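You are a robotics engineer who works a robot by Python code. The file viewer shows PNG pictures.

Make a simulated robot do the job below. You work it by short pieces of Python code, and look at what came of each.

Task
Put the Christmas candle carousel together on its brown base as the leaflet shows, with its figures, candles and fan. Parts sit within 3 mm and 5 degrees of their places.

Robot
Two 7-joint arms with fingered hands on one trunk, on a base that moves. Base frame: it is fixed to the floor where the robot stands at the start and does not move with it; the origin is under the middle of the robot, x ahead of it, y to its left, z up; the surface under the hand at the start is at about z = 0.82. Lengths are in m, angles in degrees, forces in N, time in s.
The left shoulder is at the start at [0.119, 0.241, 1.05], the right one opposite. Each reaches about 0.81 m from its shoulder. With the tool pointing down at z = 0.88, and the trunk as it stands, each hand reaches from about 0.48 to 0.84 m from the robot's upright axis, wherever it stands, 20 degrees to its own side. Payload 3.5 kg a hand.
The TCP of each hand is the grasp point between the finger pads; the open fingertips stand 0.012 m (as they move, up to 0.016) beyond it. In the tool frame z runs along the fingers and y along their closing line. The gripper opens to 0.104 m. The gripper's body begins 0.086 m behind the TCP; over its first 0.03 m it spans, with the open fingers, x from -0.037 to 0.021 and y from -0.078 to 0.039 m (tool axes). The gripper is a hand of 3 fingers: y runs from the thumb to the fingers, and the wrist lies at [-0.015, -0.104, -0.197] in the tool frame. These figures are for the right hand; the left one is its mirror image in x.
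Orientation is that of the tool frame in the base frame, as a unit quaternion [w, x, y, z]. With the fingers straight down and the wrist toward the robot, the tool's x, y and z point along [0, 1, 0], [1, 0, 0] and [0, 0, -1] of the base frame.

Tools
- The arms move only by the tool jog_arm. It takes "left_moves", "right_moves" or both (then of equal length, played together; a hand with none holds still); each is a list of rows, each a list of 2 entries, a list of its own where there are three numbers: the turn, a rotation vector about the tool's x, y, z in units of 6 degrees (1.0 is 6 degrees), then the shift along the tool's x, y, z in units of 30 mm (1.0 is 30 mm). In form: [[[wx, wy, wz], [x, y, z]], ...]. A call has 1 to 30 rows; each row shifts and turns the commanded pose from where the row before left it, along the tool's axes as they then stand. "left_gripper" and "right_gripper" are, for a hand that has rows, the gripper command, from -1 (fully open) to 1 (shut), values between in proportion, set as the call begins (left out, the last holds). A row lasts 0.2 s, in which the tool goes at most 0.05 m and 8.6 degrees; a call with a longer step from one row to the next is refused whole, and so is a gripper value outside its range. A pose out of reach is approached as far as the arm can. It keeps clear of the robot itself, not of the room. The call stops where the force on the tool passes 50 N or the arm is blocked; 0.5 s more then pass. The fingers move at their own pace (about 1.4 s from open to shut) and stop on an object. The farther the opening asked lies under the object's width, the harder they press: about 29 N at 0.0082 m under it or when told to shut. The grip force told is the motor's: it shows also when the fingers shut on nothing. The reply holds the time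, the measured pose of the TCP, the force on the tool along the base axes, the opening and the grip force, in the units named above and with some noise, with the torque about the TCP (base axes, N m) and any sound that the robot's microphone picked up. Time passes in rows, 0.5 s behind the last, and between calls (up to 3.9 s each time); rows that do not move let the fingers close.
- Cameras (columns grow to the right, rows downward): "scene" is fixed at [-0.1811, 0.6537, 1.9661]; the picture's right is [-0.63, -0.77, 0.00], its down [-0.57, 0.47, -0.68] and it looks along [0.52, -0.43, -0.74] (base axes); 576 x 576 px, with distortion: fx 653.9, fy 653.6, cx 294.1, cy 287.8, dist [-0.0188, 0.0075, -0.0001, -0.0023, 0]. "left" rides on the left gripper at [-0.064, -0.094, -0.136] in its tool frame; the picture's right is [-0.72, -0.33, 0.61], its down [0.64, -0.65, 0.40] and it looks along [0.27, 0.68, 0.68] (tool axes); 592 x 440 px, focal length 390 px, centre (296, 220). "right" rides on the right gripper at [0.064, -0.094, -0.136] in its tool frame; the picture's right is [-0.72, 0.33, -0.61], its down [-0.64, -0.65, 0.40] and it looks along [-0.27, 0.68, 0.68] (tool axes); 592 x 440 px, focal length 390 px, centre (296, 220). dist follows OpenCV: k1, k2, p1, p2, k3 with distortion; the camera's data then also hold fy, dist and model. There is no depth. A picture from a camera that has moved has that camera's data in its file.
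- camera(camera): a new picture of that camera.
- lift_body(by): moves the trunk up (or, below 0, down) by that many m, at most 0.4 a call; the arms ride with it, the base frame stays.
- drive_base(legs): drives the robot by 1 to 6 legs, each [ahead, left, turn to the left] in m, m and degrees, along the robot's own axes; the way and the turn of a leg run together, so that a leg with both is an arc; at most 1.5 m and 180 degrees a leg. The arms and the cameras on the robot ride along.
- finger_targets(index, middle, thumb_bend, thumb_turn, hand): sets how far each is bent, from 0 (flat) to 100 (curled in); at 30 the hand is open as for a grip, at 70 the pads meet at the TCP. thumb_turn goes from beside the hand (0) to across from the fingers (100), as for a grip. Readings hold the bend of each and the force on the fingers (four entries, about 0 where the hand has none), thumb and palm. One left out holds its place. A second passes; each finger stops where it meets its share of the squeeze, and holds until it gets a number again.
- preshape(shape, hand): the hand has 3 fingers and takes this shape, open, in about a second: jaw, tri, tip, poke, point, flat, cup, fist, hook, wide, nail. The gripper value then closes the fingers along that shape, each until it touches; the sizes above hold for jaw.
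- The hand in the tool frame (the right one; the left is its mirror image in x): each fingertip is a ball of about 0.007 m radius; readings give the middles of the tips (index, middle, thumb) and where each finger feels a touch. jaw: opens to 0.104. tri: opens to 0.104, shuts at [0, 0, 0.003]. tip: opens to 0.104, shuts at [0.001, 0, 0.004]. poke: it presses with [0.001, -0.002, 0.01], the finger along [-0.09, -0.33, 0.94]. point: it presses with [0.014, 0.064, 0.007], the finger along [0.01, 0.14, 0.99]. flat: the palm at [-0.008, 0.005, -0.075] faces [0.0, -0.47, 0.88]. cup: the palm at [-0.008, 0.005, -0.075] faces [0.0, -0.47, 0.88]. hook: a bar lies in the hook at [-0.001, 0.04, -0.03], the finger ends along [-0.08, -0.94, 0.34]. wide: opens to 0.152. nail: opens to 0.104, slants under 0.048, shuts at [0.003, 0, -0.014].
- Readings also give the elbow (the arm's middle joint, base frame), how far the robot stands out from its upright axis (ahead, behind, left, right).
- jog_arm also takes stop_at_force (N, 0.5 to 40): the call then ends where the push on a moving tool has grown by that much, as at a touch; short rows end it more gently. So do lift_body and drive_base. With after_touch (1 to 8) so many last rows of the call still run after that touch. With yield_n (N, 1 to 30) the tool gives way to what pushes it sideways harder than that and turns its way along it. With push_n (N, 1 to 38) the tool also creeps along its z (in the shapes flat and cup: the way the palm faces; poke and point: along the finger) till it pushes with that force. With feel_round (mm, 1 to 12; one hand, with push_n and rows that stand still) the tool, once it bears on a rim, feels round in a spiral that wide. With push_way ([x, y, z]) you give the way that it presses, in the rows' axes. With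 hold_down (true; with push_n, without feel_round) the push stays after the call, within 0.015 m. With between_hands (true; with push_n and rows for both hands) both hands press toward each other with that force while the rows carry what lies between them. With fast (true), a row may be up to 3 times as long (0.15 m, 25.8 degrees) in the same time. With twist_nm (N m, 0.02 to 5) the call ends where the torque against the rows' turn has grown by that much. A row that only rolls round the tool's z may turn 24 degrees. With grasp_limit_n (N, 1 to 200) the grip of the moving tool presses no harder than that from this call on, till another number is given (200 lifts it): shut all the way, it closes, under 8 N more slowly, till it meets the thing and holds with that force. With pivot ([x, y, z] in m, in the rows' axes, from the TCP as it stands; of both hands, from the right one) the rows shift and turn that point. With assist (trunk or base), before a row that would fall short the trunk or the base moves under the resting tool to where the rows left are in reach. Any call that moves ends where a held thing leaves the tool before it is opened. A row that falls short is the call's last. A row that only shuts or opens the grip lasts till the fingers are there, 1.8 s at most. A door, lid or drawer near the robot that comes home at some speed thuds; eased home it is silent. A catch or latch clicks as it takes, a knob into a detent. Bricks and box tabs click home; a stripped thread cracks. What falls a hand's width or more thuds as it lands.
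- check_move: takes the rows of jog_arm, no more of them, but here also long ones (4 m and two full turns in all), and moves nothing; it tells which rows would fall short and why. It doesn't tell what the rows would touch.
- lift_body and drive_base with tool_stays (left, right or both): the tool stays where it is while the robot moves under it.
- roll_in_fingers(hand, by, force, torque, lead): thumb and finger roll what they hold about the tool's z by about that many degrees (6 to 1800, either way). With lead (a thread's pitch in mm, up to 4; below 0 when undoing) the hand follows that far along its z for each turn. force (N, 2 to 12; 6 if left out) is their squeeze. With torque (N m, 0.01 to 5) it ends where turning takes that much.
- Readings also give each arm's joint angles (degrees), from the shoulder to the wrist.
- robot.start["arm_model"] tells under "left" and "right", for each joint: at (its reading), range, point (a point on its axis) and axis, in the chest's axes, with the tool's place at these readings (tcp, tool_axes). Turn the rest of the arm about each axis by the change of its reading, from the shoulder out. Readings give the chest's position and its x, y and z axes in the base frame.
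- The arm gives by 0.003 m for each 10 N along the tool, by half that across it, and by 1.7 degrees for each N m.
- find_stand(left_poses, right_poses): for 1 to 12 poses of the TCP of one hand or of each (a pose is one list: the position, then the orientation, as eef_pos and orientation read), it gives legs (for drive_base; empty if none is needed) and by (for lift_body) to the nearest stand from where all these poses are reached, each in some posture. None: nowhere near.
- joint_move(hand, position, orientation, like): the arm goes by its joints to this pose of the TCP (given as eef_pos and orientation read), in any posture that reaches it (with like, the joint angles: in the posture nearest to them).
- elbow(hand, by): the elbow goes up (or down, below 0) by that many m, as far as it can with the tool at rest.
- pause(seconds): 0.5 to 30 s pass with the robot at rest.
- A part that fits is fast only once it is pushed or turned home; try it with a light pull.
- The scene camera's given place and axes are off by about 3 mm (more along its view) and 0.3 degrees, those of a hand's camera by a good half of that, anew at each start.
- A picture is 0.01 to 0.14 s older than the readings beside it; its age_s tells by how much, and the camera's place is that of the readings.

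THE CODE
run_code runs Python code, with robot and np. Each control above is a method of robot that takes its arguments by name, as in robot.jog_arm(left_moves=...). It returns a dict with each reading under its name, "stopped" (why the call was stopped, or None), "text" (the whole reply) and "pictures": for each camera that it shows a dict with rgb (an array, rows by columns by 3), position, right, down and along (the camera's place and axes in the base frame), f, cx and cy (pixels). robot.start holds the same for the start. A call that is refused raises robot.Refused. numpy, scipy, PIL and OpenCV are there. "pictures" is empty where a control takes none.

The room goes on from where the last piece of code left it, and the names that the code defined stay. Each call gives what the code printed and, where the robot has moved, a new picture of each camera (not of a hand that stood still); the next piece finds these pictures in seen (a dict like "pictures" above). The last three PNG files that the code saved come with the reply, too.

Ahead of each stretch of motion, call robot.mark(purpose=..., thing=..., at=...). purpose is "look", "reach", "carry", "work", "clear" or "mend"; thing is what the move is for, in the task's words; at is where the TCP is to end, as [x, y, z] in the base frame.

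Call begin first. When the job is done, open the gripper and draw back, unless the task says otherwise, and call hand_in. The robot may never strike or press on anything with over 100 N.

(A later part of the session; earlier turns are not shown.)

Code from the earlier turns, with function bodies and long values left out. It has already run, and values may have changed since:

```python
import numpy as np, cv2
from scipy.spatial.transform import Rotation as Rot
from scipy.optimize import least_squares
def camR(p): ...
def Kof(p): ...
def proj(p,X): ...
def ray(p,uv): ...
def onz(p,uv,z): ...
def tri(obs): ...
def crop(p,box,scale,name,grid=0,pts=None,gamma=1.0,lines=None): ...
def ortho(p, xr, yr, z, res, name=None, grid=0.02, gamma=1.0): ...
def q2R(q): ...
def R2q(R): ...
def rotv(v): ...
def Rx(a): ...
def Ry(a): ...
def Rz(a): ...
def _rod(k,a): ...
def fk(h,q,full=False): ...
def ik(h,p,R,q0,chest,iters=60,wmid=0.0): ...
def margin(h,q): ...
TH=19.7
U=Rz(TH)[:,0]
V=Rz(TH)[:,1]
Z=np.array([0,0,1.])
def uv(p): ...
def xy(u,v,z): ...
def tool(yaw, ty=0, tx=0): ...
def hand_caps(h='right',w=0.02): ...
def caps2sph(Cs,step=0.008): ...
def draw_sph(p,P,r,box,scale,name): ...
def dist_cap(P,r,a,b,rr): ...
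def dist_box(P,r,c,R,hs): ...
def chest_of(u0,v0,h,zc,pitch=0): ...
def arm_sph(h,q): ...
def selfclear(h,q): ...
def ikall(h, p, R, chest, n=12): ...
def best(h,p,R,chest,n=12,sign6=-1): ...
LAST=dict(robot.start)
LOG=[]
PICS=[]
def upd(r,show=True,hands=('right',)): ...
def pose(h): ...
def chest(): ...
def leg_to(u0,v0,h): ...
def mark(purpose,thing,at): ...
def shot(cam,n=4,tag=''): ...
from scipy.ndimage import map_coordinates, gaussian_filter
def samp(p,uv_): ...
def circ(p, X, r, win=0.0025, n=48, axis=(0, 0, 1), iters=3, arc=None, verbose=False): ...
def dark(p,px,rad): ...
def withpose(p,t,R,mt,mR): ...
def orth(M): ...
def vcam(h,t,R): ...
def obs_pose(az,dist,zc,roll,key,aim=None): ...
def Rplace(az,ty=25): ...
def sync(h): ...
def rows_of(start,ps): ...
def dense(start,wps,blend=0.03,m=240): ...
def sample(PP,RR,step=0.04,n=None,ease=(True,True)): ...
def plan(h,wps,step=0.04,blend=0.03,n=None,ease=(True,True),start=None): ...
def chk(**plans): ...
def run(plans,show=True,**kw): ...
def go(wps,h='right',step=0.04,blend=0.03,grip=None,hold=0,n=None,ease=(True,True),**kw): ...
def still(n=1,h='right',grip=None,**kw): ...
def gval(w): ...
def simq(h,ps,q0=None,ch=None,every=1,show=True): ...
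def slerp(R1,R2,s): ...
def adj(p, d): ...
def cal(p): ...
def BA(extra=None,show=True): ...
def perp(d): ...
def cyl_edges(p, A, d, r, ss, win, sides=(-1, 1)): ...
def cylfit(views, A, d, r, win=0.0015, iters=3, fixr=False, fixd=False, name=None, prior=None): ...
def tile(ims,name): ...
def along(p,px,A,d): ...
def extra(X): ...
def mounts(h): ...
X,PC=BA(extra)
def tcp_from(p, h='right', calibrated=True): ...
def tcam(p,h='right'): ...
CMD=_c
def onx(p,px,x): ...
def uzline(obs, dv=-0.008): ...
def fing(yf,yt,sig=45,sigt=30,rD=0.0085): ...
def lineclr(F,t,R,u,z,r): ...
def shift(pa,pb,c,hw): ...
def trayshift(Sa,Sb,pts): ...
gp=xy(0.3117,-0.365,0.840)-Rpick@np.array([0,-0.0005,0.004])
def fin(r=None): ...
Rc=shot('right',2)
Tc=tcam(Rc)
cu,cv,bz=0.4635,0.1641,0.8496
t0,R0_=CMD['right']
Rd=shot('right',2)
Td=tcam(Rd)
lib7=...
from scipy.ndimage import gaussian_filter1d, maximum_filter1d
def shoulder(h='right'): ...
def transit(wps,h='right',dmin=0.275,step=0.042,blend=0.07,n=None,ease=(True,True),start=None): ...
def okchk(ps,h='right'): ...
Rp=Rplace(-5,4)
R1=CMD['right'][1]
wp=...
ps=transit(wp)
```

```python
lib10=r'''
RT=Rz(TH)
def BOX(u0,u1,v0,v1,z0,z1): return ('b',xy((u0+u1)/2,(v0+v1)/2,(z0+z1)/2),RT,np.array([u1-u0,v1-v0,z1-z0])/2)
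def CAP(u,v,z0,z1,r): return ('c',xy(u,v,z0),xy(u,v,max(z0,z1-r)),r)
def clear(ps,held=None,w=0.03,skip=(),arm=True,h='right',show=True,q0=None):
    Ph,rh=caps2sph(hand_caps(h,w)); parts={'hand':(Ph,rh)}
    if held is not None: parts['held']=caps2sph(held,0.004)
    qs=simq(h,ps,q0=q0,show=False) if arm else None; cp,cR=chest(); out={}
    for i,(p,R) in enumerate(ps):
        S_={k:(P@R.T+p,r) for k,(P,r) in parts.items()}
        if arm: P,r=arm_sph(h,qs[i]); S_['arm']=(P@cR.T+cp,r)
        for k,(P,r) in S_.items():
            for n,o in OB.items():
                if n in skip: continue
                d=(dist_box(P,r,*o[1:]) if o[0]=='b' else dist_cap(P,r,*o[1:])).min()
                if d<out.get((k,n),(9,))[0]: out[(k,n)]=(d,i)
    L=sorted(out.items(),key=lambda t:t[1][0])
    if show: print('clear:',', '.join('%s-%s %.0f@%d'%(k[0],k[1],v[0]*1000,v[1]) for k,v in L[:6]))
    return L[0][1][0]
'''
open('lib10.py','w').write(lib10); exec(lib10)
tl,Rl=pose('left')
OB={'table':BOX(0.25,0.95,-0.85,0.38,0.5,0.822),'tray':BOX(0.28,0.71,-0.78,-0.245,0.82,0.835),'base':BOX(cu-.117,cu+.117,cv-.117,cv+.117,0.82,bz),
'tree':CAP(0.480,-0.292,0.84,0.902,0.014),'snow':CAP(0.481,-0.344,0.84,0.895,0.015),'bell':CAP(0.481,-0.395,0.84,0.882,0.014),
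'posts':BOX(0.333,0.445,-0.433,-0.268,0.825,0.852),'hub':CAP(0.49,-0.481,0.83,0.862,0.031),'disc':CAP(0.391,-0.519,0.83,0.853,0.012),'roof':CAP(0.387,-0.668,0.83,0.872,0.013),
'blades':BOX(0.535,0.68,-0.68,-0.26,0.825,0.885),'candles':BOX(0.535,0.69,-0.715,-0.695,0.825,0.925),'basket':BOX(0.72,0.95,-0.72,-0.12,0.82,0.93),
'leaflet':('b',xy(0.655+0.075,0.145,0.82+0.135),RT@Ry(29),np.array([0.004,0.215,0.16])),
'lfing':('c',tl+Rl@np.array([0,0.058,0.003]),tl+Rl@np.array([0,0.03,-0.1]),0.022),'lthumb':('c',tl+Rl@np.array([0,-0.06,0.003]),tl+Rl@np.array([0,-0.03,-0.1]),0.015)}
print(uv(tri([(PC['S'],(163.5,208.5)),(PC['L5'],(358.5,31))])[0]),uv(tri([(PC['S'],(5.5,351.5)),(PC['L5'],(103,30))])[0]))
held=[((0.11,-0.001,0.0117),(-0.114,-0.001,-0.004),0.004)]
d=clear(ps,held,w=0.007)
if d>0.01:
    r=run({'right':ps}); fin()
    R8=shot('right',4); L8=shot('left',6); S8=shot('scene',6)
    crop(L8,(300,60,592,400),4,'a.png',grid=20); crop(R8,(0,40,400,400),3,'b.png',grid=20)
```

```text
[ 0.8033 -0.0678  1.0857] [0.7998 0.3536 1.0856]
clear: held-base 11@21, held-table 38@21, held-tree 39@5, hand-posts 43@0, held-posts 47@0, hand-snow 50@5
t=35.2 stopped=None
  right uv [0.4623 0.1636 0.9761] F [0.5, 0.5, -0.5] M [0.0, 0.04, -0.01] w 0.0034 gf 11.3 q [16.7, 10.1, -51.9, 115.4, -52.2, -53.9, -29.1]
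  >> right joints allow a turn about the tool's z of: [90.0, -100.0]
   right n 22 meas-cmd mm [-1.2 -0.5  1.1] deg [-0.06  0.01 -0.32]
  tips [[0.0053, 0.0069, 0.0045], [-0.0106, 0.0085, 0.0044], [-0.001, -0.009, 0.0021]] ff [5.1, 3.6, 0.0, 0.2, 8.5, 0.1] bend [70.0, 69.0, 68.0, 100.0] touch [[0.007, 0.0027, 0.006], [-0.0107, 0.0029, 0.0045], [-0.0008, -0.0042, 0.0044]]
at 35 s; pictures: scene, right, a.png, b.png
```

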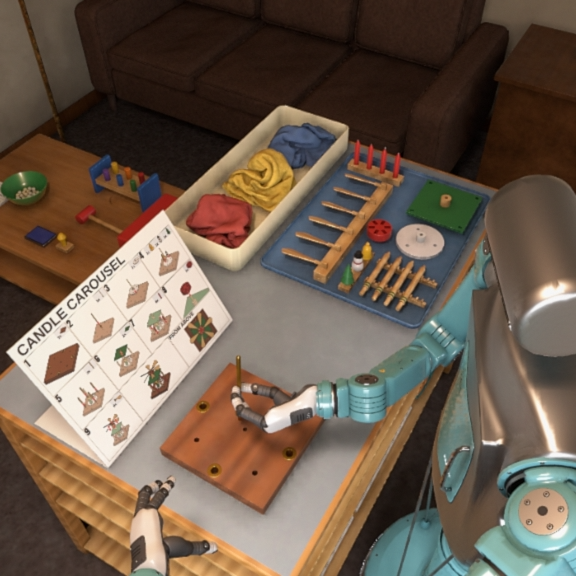

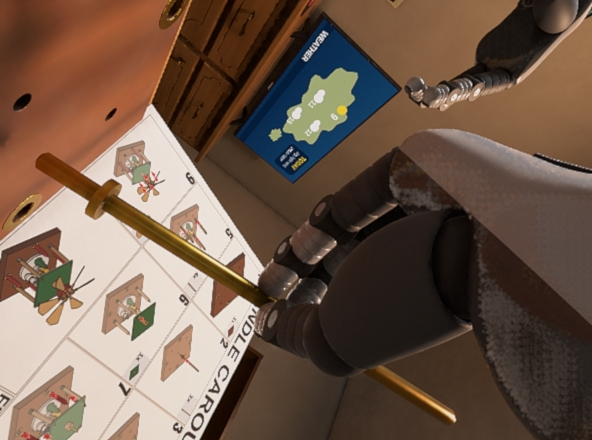

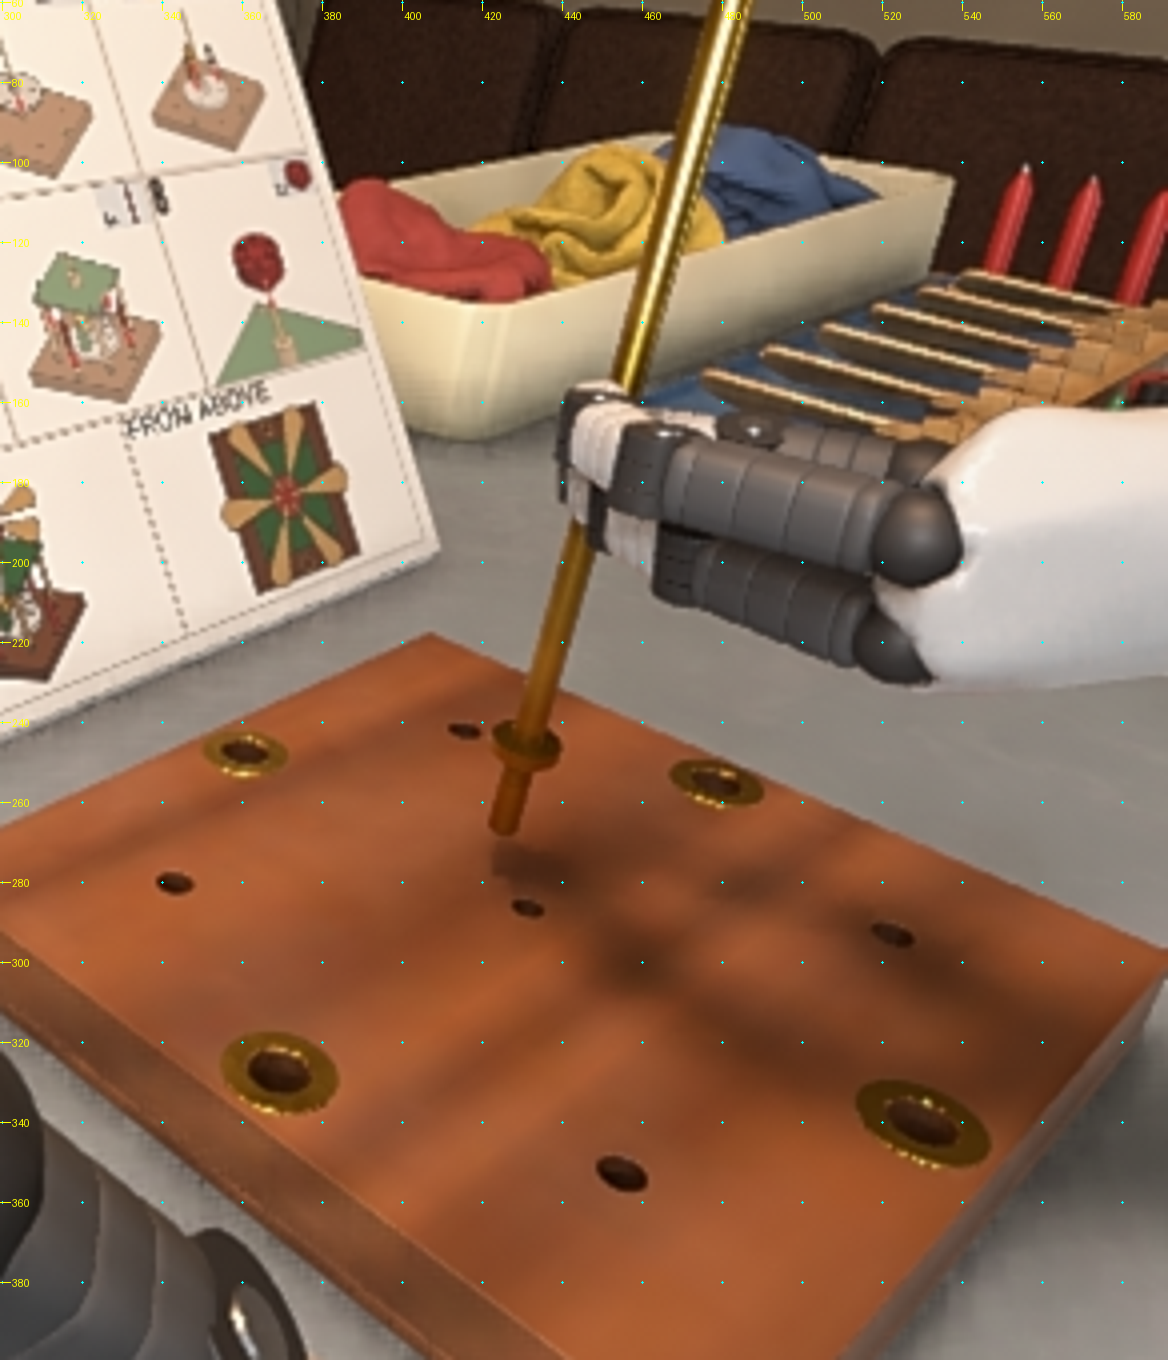

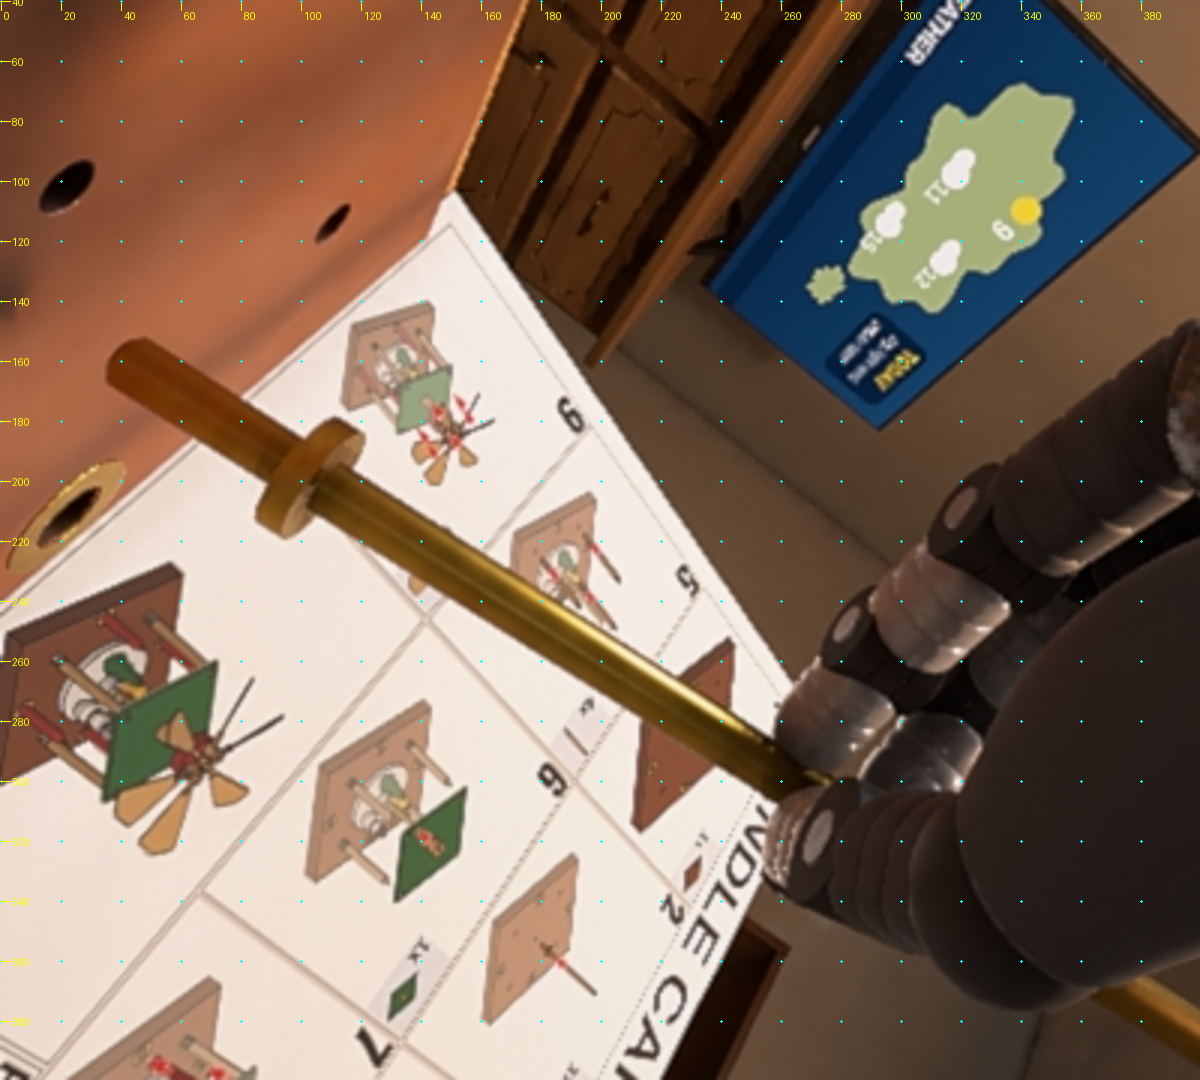

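```python
lib11=r'''
def ellfit(p,X,r,win_px=2.5,n=40,axis=(0,0,1),arc=None,iters=3):
    # image-space shift that best lays the projected circle on colour edges; returns pixel of the centre, residual
    a=np.array(axis,float); e1,e2=perp(a/np.linalg.norm(a))
    th=np.linspace(0,2*np.pi,n,endpoint=False) if arc is None else np.radians(np.concatenate([np.linspace(a0,a1,max(4,int(n*(a1-a0)/360))) for a0,a1 in np.atleast_2d(arc)]))
    f=lambda t:proj(p,X+r*(np.cos(t)[:,None]*e1+np.sin(t)[:,None]*e2))
    c=f(th); tg=f(th+0.01)-f(th-0.01); nn=np.c_[tg[:,1],-tg[:,0]]; nn/=np.linalg.norm(nn,axis=1,keepdims=True); c0=proj(p,X)[0]
    nn*=np.sign(((c-c0)*nn).sum(1))[:,None]; x=np.zeros(3); s=np.linspace(-win_px,win_px,31)
    for it in range(iters):
        px=c[:,None]+x[:2]+nn[:,None]*(s[None,:,None]+x[2]); col=samp(p,px); g=np.linalg.norm(np.gradient(gaussian_filter(col,(0,1.5,0)),axis=1),axis=2); k=g.argmax(1)
        w=np.clip(g-0.6*g.max(1,keepdims=True),0,None)*(np.abs(np.arange(31)[None]-k[:,None])<9); e=(w*s).sum(1)/(w.sum(1)+1e-9)
        ff=least_squares(lambda d:np.r_[nn@d[:2]+d[2]-e,0.3*(d[2]+x[2])],np.zeros(3),loss='cauchy',f_scale=0.3); x=x+ff.x
    return c0+x[:2],np.median(np.abs(ff.fun)),x[2]
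def findhole(p,X,r,search=8):
    # dark ellipse near the predicted place
    c0=proj(p,X)[0]; th=np.linspace(0,2*np.pi,24,endpoint=False); D=np.cos(th)[:,None]*U+np.sin(th)[:,None]*V
    ins=np.vstack([proj(p,X+0.35*r*D),proj(p,X+0.7*r*D)]); outs=proj(p,X+1.45*r*D); im=p['rgb'].sum(2); best_=(-1,None)
    sh=np.array([(a,b) for a in np.arange(-search,search+.1,1) for b in np.arange(-search,search+.1,1)])
    I=map_coordinates(im,[ins[None,:,1]+sh[:,1:],ins[None,:,0]+sh[:,:1]],order=1,mode='nearest').mean(1); O=np.percentile(map_coordinates(im,[outs[None,:,1]+sh[:,1:],outs[None,:,0]+sh[:,:1]],order=1,mode='nearest'),25,axis=1)
    k=np.argmax((O-I)/(O+20)); X2=onz(p,c0+sh[k],X[2]); px,e,dr=ellfit(p,X2,r,1.8); return px,e,((O-I)/(O+20))[k]
def pnp(p,obs,st=0.7,sr=0.12,show=True):
    Xs=np.array([o[0] for o in obs]); px=np.array([o[1] for o in obs]); sg=np.array([o[2] for o in obs])
    f=least_squares(lambda d:np.r_[((proj(adj(p,d),Xs)-px)/sg[:,None]).ravel(),d/np.array([st]*3+[sr]*3)],np.zeros(6),loss='soft_l1',f_scale=2)
    q=adj(p,f.x)
    if show: print('  pnp',p['cam'],len(obs),f.x.round(2),'res',np.abs(proj(q,Xs)-px).max(1).round(1))
    return q
def reg(p,keys=None,search=8,show=True,extra=()):
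    p=cal(p); obs=list(extra); used=[]
    for k in keys or HOLES:
        X_,r=HOLES[k]; c=proj(p,X_)[0]
        if (X_-p['position'])@p['along']<0.03 or not(6<c[0]<p['rgb'].shape[1]-6 and 6<c[1]<p['rgb'].shape[0]-6): continue
        px,e,con=findhole(p,X_,r,search)
        if con>0.35 and e<0.35: obs.append((X_,px,0.25 if r<0.006 else 0.4)); used.append(k)
    if show: print(' ',used,end='')
    return pnp(p,obs,show=show) if obs else p
def edge_chan(fn):
    def g(p): q=dict(p); c=fn(p['rgb'].astype(float)); q['rgb']=np.stack([c,c*0,c*0],-1); return q
    return g
'''
open('lib11.py','w').write(lib11); exec(lib11)
nom={'bC':(0,0),'bFL':(.0661,.0661),'bFR':(.0661,-.0661),'bNL':(-.0661,.0661),'bNR':(-.0661,-.0661),'bcF':(.1001,0),'bcL':(0,.1001),'bcN':(-.1001,0),'bcR':(0,-.1001)}
HOLES={k:(xy(cu+a,cv+b,bz+(0.0008 if k[1]=='c' else 0)),0.004 if k=='bC' else 0.007 if k[1]=='c' else 0.005) for k,(a,b) in nom.items()}
l8=reg(L8,search=3); r8=reg(R8); s8=reg(S8,search=2)
tip,e=tri([(l8,(425.5,266.2)),(r8,(41,160.3))]); print('tip',uv(tip),e)
top,e=tri([(s8,(238.7,356.5)),(r8,(452,417))]); print('top',uv(top),e)
d0=(top-tip)/np.linalg.norm(top-tip)
A,d,r_,e=cylfit([(l8,[(0.003,0.016),(0.035,0.085),(0.135,0.21)]),(r8,[(0.003,0.02),(0.035,0.095),(0.175,0.215)])],tip,d0,0.0036,win=0.0015,name='a.png'); print(uv(A),uv(d),r_,e)
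```

```text
['bC', 'bFL', 'bFR', 'bNL', 'bNR', 'bcF', 'bcL']  pnp left 7 [ 0.    1.    0.33 -0.14 -0.04  0.1 ] res [0.1 0.1 0.1 0.2 0.2 0.3 0.4]
  ['bC', 'bFL', 'bcF', 'bcL']  pnp right 4 [-1.43 -0.81 -0.13 -0.03 -0.05  0.05] res [0.1 0.3 0.8 0.4]
  ['bC', 'bFL', 'bNL', 'bcF', 'bcL', 'bcN']  pnp scene 6 [ 0.01  0.01  0.01  0.   -0.01 -0.03] res [0.1 0.1 0.  0.2 0.1 0.3]
tip [0.4788 0.1565 0.8645] [array([-0. , -0.1]), array([-0.1, -0.1])]
top [0.4608 0.1631 1.0844] [array([-0.1,  0.2]), array([0.2, 0.7])]
[0.4789 0.1569 0.8645] [-0.0744  0.0292  0.9968] 0.003853228959582433 0.06685036198892692
at 35 s; pictures: a.png
```

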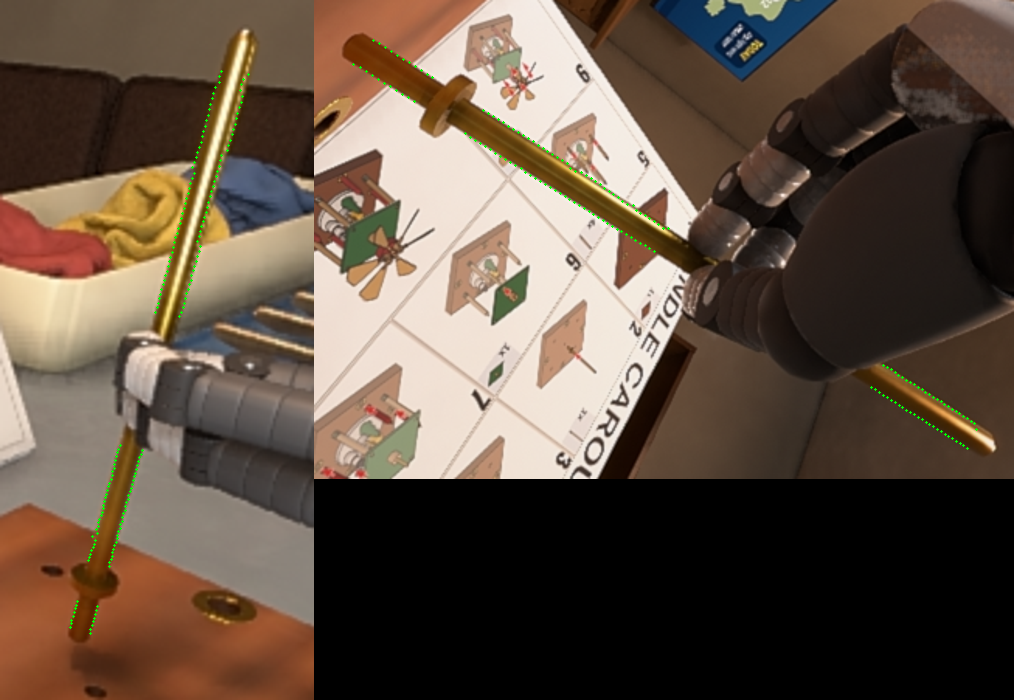

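```python
def rot_to(a,b):
    n=np.cross(a,b); s=np.linalg.norm(n); return rotv(n/s*np.arctan2(s,a@b)) if s>1e-9 else np.eye(3)
def align(tip,d,target,dto=Z,Rextra=None):
    # new command pose that takes the held point 'tip' (axis d) to target, axis dto
    t,R=CMD['right']; Q=rot_to(d,dto) if Rextra is None else Rextra@rot_to(d,dto); return (target-Q@(tip-t),Q@R)
H0=xy(cu,cv,bz)
tg=align(A,d,H0+0.004*Z); print(uv(tg[0]))
r=go(tg,n=4); fin()
R9=shot('right',3); L9=shot('left',4); l9=reg(L9,search=3); r9=reg(R9)
A,d,r_,e=cylfit([(l9,[(0.003,0.016),(0.035,0.085),(0.135,0.21)]),(r9,[(0.003,0.02),(0.035,0.095),(0.175,0.215)])],H0+0.004*Z,Z,0.0037,win=0.0025,iters=4,name='a.png'); print(uv(A-H0)*1000,uv(d),r_,e)
crop(l9,(400,240,470,310),10,'b.png',pts=proj(l9,[H0,A])); crop(r9,(0,110,130,230),7,'c.png',pts=proj(r9,[H0,A]))
```

```text
[0.4559 0.1678 0.9656]
t=36.4 stopped=None
  right uv [0.4571 0.1663 0.9656] F [-0.2, 0.3, -0.4] M [-0.04, 0.0, -0.05] w 0.0025 gf 10.6 q [15.8, 8.9, -51.5, 115.6, -49.7, -54.8, -28.6]
  >> right joints allow a turn about the tool's z of: [80.0, -90.0]
   right n 4 meas-cmd mm [ 1.2 -1.5  0. ] deg [-0.14 -0.11 -0.06]
  tips [[0.0053, 0.0069, 0.0045], [-0.01, 0.0077, 0.0039], [-0.0005, -0.0081, 0.0028]] ff [4.6, 4.4, 0.0, 0.1, 9.1, 0.1] bend [70.0, 69.0, 69.0, 100.0] touch [[0.0063, 0.0018, 0.0056], [-0.0106, 0.0032, 0.0044], [-0.0007, -0.0039, 0.0055]]
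  ['bC', 'bFL', 'bFR', 'bNL', 'bNR', 'bcF', 'bcL']  pnp left 7 [ 0.    1.05  0.45 -0.14 -0.04  0.1 ] res [0.1 0.1 0.  0.2 0.2 0.3 0.4]
  ['bC', 'bFL', 'bcF', 'bcL']  pnp right 4 [-1.53 -0.26 -0.19 -0.01 -0.04  0.06] res [0.2 0.1 0.4 0.7]
[-1.0367 -1.7241  4.0013] [0.0062 0.0037 1.    ] 0.0018841940743049926 0.2825658109664906
at 36 s; pictures: scene, right, a.png, b.png, c.png
```

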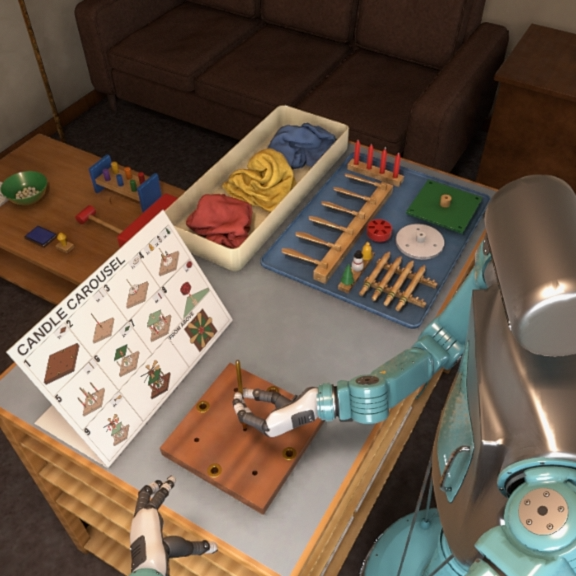

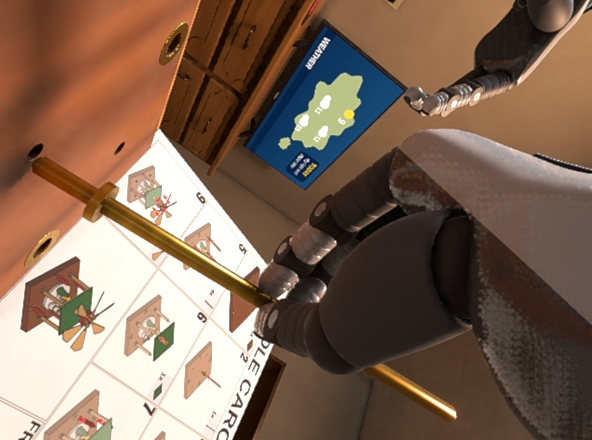

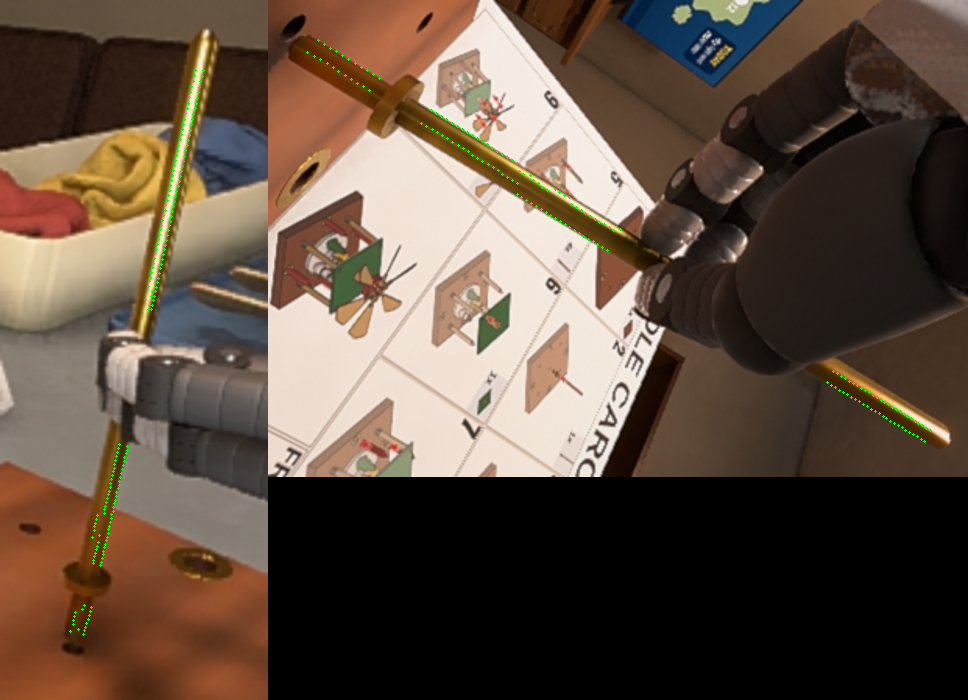

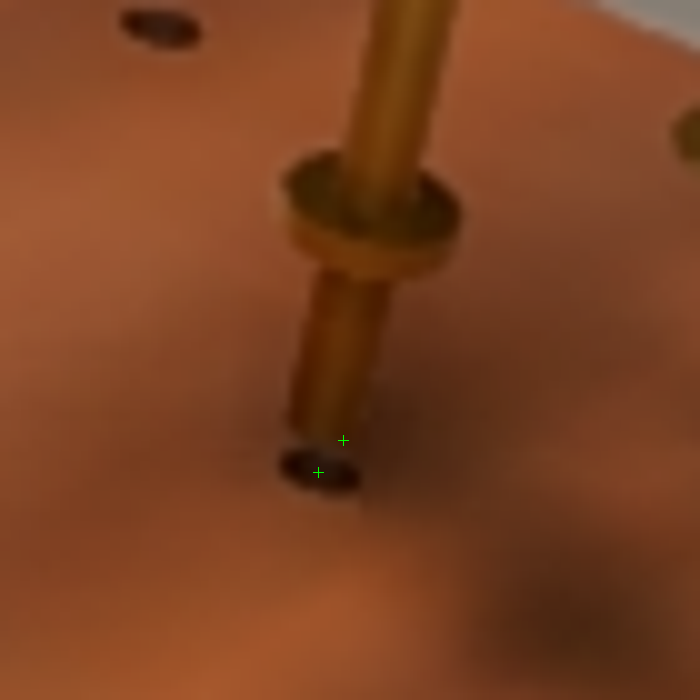

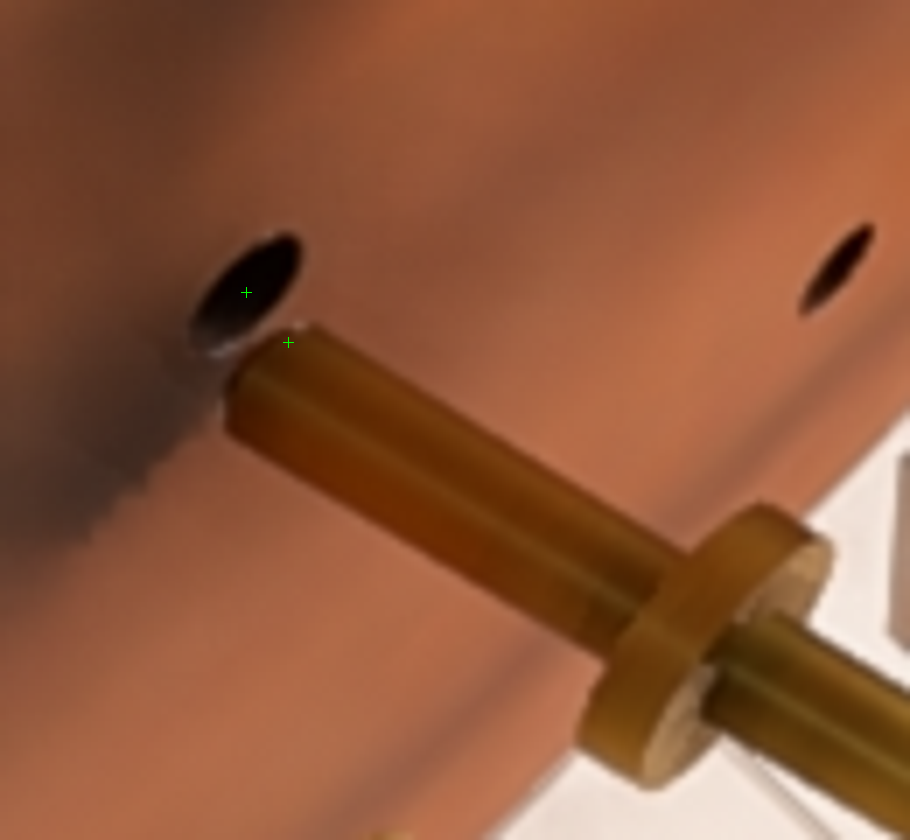

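```python
tip,e=tri([(l9,(432.1,283.3)),(r9,(38.0,163.0))]); print('tip',uv(tip-H0)*1000,e)
A,d,r_,e=cylfit([(l9,[(0.003,0.016),(0.035,0.085),(0.135,0.21)]),(r9,[(0.003,0.02),(0.035,0.095),(0.175,0.215)])],tip,Z-0.015*U+0.012*V,0.0038,win=0.0013,iters=5,fixr=True,name='a.png'); print(uv(A-H0)*1000,uv(d),r_,e)
```

```text
tip [ 1.453  -2.5359  3.1347] [array([-0. , -0.5]), array([-0.6, -1.2])]
[ 2.0726 -2.8871  3.149 ] [-0.0104  0.0197  0.9998] 0.0038 0.10214015893846626
at 36 s; pictures: a.png
```

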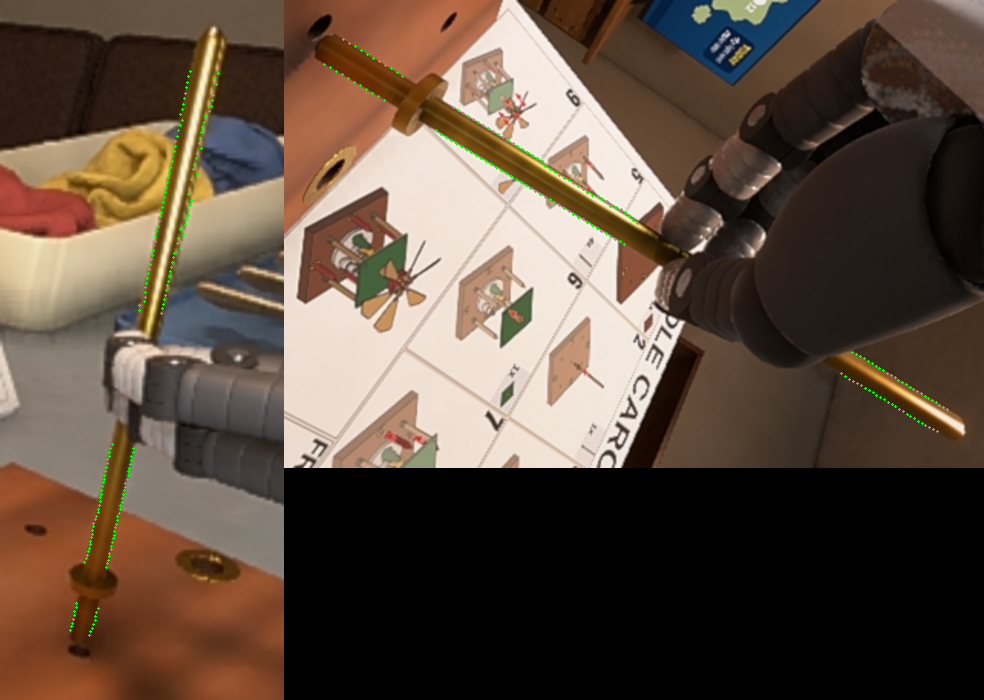

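```python
t8,Q8=tcp_from(r8); t9,Q9=tcp_from(r9); print(uv(t8),uv(t9),uv(t9-t8)*1000, uv(np.array(LOG[-2]['right_eef_pos'])),uv(np.array(LOG[-1]['right_eef_pos'])))
print('rod in tool',(A-t9)@Q9,d@Q9)
lead=xy(-0.0007,0.0005,0)
tg=align(A,d,H0+lead+0.002*Z)
ps=plan('right',[tg],n=2,ease=(False,False)); ps+=[(tg[0]-z*Z,tg[1]) for z in (0.0,0.002,0.005,0.009)]
r=run({'right':ps},stop_at_force=3); fin()
R9=shot('right',3); L9=shot('left',4); l9=reg(L9,keys=['bFL','bFR','bNL','bcF','bcL'],search=3); r9=reg(R9,keys=['bFL','bcF','bcL'])
crop(l9,(400,240,470,310),10,'b.png',pts=proj(l9,[H0])); crop(r9,(0,110,130,230),7,'c.png',pts=proj(r9,[H0]))
```

```text
[0.4643 0.1609 0.9755] [0.4578 0.1642 0.9652] [ -6.5043   3.3312 -10.3632] [0.4623 0.1636 0.9761] [0.4571 0.1663 0.9656]
rod in tool [ 0.11   -0.0045  0.0241] [-0.987   0.0384 -0.1558]
t=38.1 stopped=stopped in row 6 (right hand): the force on the tool changed by as much as was asked; the commanded pose now lies on the row's line, as far along as the tool got
  right uv [0.4559 0.1685 0.9641] F [-1.0, 0.4, 0.1] M [-0.04, -0.03, 0.04] w 0.0037 gf 10.6 q [15.2, 8.5, -51.3, 115.1, -50.3, -54.0, -27.0]
  >> right joints allow a turn about the tool's z of: [70.0, -90.0] | stopped in row 6 (right hand): the force on the tool changed by as much as was asked; the commanded pose now lies on the row's line, as far along as the tool got
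   right n 6 meas-cmd mm [1.1 0.1 8.5] deg [ 0.17  0.1  -0.2 ]
   (resync)
  tips [[0.0058, 0.0062, 0.0041], [-0.01, 0.0077, 0.0039], [-0.0009, -0.0089, 0.0024]] ff [4.9, 4.1, 0.0, 0.0, 8.8, 0.1] bend [70.0, 69.0, 68.0, 100.0] touch [[0.0052, 0.0026, 0.0049], [-0.0101, 0.0023, 0.0039], [-0.0009, -0.0047, 0.0042]]
  ['bFL', 'bFR', 'bNL', 'bcF', 'bcL']  pnp left 5 [-0.17  0.9   0.12 -0.16 -0.04  0.09] res [0.1 0.1 0.1 0.2 0.4]
  ['bFL', 'bcF', 'bcL']  pnp right 3 [-0.92  0.21  0.16 -0.02 -0.13  0.  ] res [0.3 0.2 0.2]
at 38 s; pictures: scene, right, b.png, c.png
```

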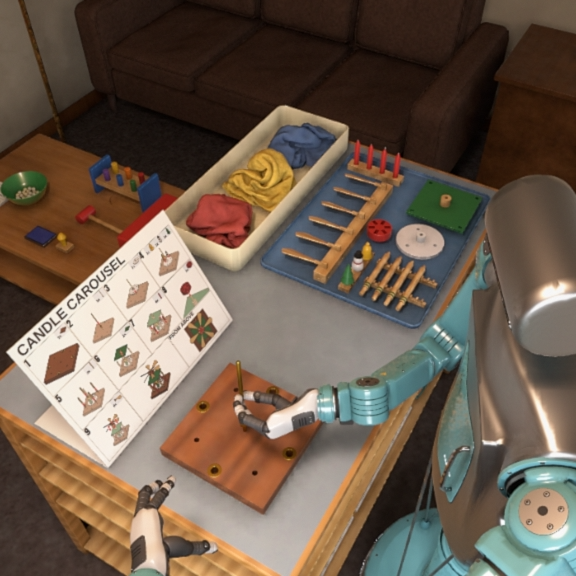

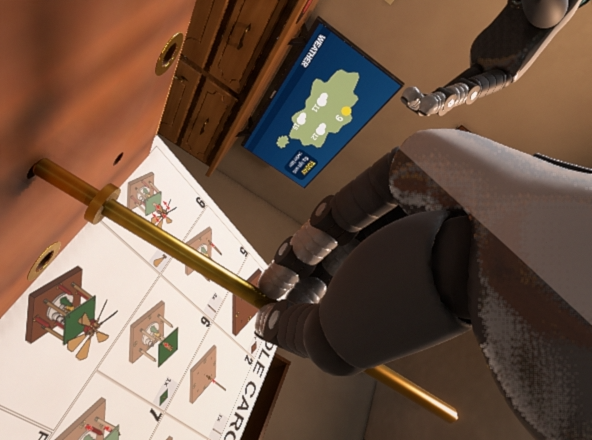

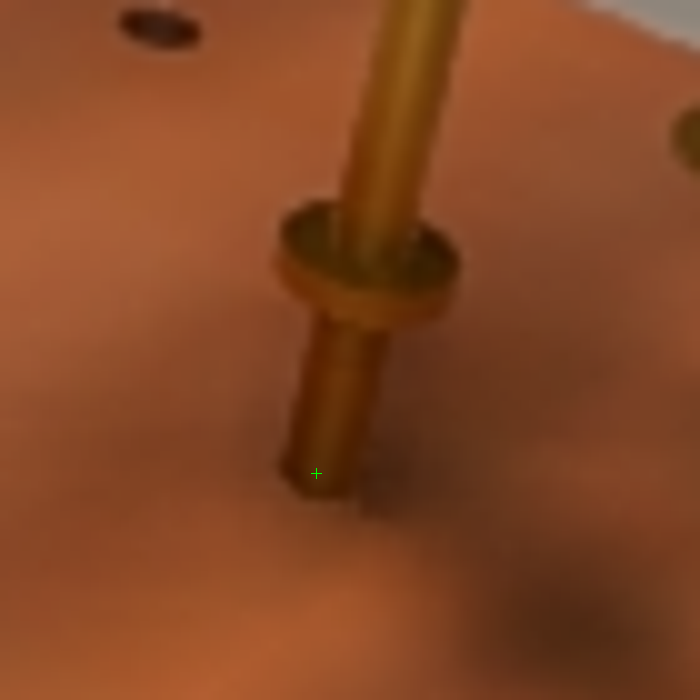

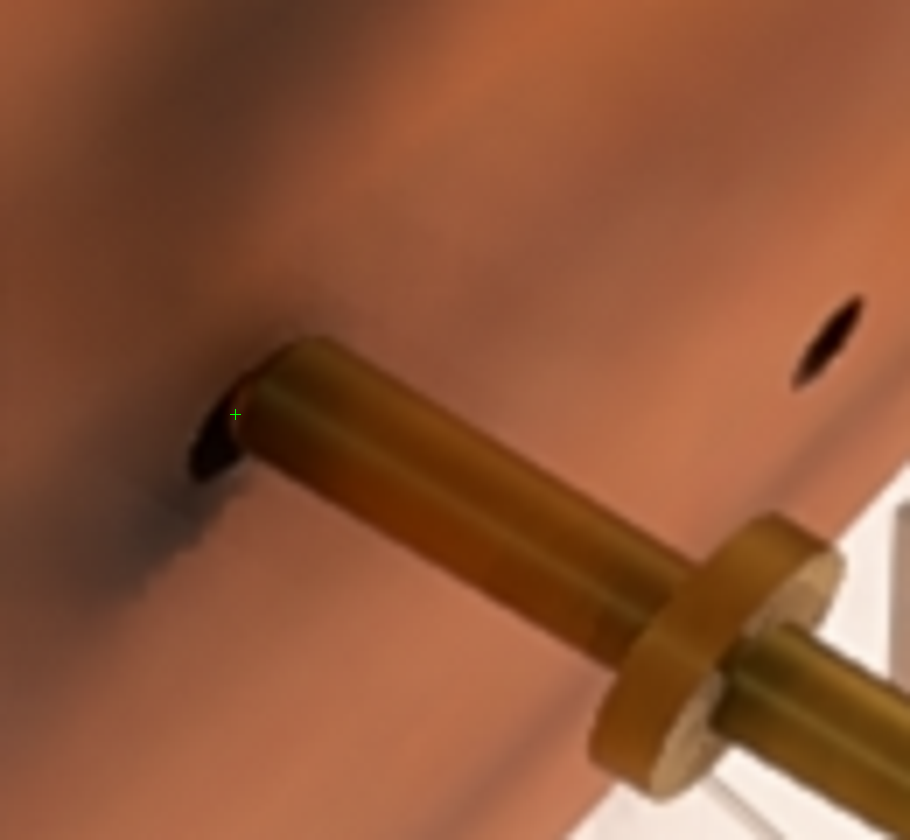

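```python
rp=[p for p in PICS if p['cam']=='right'][-3:]
LP=np.array([xy(0.8033,-0.0678,1.0857),xy(0.7998,0.3536,1.0856),onz(PC['S'],(108,467),0.822)]); nL=np.cross(LP[1]-LP[0],LP[2]-LP[0]); nL/=np.linalg.norm(nL)
def gray(p): return cv2.cvtColor(np.clip(p['rgb'],0,255).astype(np.uint8),cv2.COLOR_RGB2GRAY)
def relpose(pa,pb):
    ga,gb=gray(pa),gray(pb); m=np.zeros_like(ga); cv2.fillPoly(m,[np.array([(10,270),(70,240),(240,340),(190,435),(10,435)])],255); m2=np.zeros_like(ga); cv2.fillPoly(m2,[np.array([(250,130),(325,30),(390,85),(305,175)])],255)
    obs=[]
    for mm,kind in ((m,0),(m2,1)):
        c=cv2.goodFeaturesToTrack(ga,60,0.02,5,mask=mm).reshape(-1,2); v=ray(pa,c)
        Xs=pa['position']+v*(((LP[0]-pa['position'])@nL)/(v@nL))[:,None] if kind==0 else pa['position']+v*1.9
        c2=proj(pb,Xs).astype(np.float32); c2,s_,_=cv2.calcOpticalFlowPyrLK(ga,gb,c.astype(np.float32),c2,winSize=(13,13),maxLevel=2,flags=cv2.OPTFLOW_USE_INITIAL_FLOW)
        obs+=[(x,p_,0.3) for x,p_,ok in zip(Xs,c2,s_.ravel()) if ok]
    q=pnp(pb,obs,3,0.5,show=False); e=np.abs(proj(q,[o[0] for o in obs])-np.array([o[1] for o in obs])); print('med res',np.median(e).round(2)); return q
a=r8; b=relpose(a,cal(rp[1])); c=relpose(b,cal(rp[2]))
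prev=None
for q,p,lg in ((a,rp[0],LOG[-3]),(b,rp[1],LOG[-2]),(c,rp[2],LOG[-1])):
    cur=[tcp_from(q),tcp_from(cal(p)),(np.array(lg['right_eef_pos']),q2R(lg['right_orientation']))]
    tp,tR=fk('right',lg['right_joint angles']); cR=orth(np.array(lg['chest axes']).T); cur.append((np.array(lg['chest position'])+cR@tp,cR@tR))
    if prev:
        for n,(t0,Q0),(t1,Q1) in zip(('vision','camread','tcpread','fk'),prev,cur): print(n,uv(t1-t0)*1000,uv(np.degrees(Rot.from_matrix(Q1@Q0.T).as_rotvec())))
    prev=cur
print('commanded rot',uv(np.degrees(Rot.from_matrix(rot_to(xy(-0.0744,0.0292,0.9968),Z)).as_rotvec())),uv(np.degrees(Rot.from_matrix(rot_to(d,Z)).as_rotvec())))
```

```text
med res 0.15
med res 0.08
vision [-7.0653  3.2395 -9.8735] [1.5523 4.1971 0.0219]
camread [ -6.5756   3.6785 -10.544 ] [ 1.4732  4.0449 -0.0166]
tcpread [ -5.1909   2.7083 -10.5   ] [1.5879 4.1399 0.1572]
fk [ -6.7079   3.4404 -10.3132] [1.5326 4.1056 0.0526]
vision [-2.3079  2.0199 -3.3747] [ 1.4137  0.8819 -0.049 ]
camread [-1.2706  2.7115 -3.8911] [1.3975 0.9801 0.0487]
tcpread [-1.2494  2.1468 -1.5   ] [ 1.4063  0.7732 -0.1577]
fk [-1.9166  1.82   -3.7969] [1.2454 0.7823 0.0124]
commanded rot [1.6748 4.2674 0.    ] [1.1295 0.5942 0.    ]
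at 38 s; pictures: none, as the robot has not moved
```

```python
tip,e=tri([(l9,(431.8,286.8)),(r9,(39.3,164.3))]); print('tip',uv(tip-H0)*1000,e)
A,d,r_,e=cylfit([(l9,[(0.003,0.016),(0.035,0.085),(0.135,0.21)]),(r9,[(0.003,0.02),(0.035,0.095),(0.175,0.215)])],tip,Z,0.0038,win=0.0013,iters=5,fixr=True,name='a.png'); print(uv(A-H0)*1000,uv(d),r_,e)
print(ellfit(r9,H0,0.004,arc=(200,340)),ellfit(r9,H0,0.004,arc=(20,160)),proj(r9,H0))
th=np.radians(np.arange(0,361,10)); ring=lambda c,r:c+r*(np.cos(th)[:,None]*U+np.sin(th)[:,None]*V)
crop(r9,(15,140,75,200),14,'c.png',gamma=0.6,lines=[proj(r9,ring(H0,0.004)),proj(r9,ring(A,0.0037))])
```

```text
tip [-1.8062  1.8812  1.4432] [array([0. , 0.4]), array([0.5, 1. ])]
[-1.4434  1.9272  1.4435] [ 0.0039 -0.0052  1.    ] 0.0038 0.0972538368154475
(array([ 33.85  , 169.8662]), np.float64(0.09237364686278357), np.float64(-0.22954446150182706)) (array([ 36.0772, 163.0253]), np.float64(0.13484984175819054), np.float64(-3.8520108258511883)) [[ 33.1199 168.7218]]
at 38 s; pictures: a.png, c.png
```

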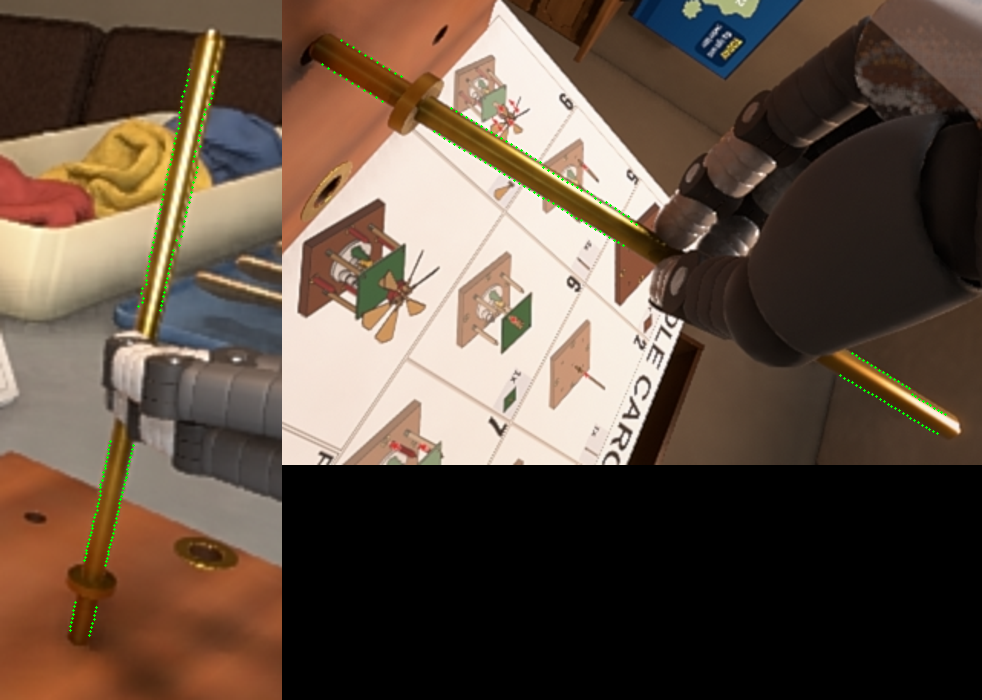

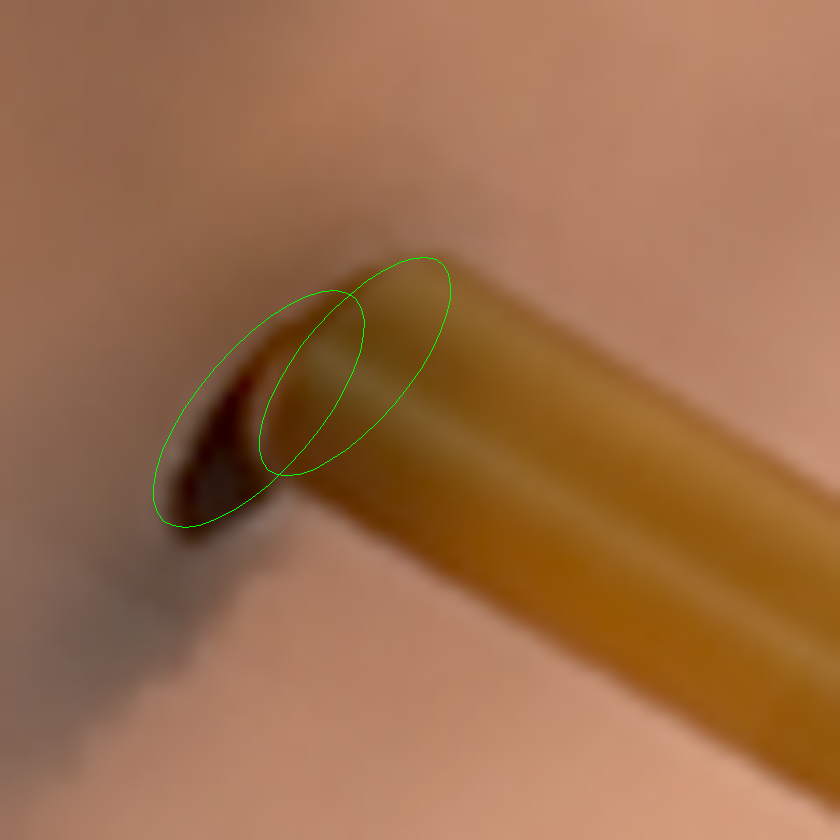

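```python
def rel(moves,**kw):
    # moves: list of cumulative (du,dv,dz) in mm from the commanded pose
    t,R=CMD['right']; return run({'right':[(t+xy(*m)/1000,R) for m in moves]},**kw)
r=rel([(0.3,-0.4,1.2),(1.6,-2.2,1.2),(1.6,-2.2,0.5),(1.6,-2.2,-2),(1.6,-2.2,-6),(1.6,-2.2,-11),(1.6,-2.2,-16),(1.6,-2.2,-21),(1.6,-2.2,-26),(1.6,-2.2,-29)],stop_at_force=4); fin()
R9=shot('right',3); L9=shot('left',4); l9=reg(L9,keys=['bFL','bFR','bNL','bcF','bcL'],search=3)
crop(l9,(400,240,470,310),10,'b.png',pts=proj(l9,[H0])); crop(R9,(0,110,150,260),6,'c.png',gamma=0.8)
```

```text
t=39.8 stopped=stopped in row 6 (right hand): the force on the tool changed by as much as was asked; the commanded pose now lies on the row's line, as far along as the tool got
  right uv [0.4581 0.1672 0.9622] F [1.0, -0.3, 0.6] M [0.0, -0.03, -0.04] w 0.0031 gf 10.6 q [15.1, 8.9, -50.9, 115.4, -49.9, -53.8, -27.1]
  >> right joints allow a turn about the tool's z of: [70.0, -90.0] | stopped in row 6 (right hand): the force on the tool changed by as much as was asked; the commanded pose now lies on the row's line, as far along as the tool got
   right n 10 meas-cmd mm [ 0.6  0.9 27.1] deg [ 0.17  0.1  -0.2 ]
   (resync)
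  tips [[0.0048, 0.0042, 0.0029], [-0.0112, 0.0056, 0.0026], [-0.0014, -0.0038, 0.0014]] ff [0.0, 0.0, 0.0, 0.1, 0.1, 0.1] bend [71.0, 71.0, 68.0, 100.0] touch None
  ['bFL', 'bFR', 'bNL', 'bcF', 'bcL']  pnp left 5 [-0.19  0.85  0.09 -0.16 -0.03  0.11] res [0.1 0.1 0.2 0.2 0.4]
at 40 s; pictures: scene, b.png, c.png
```

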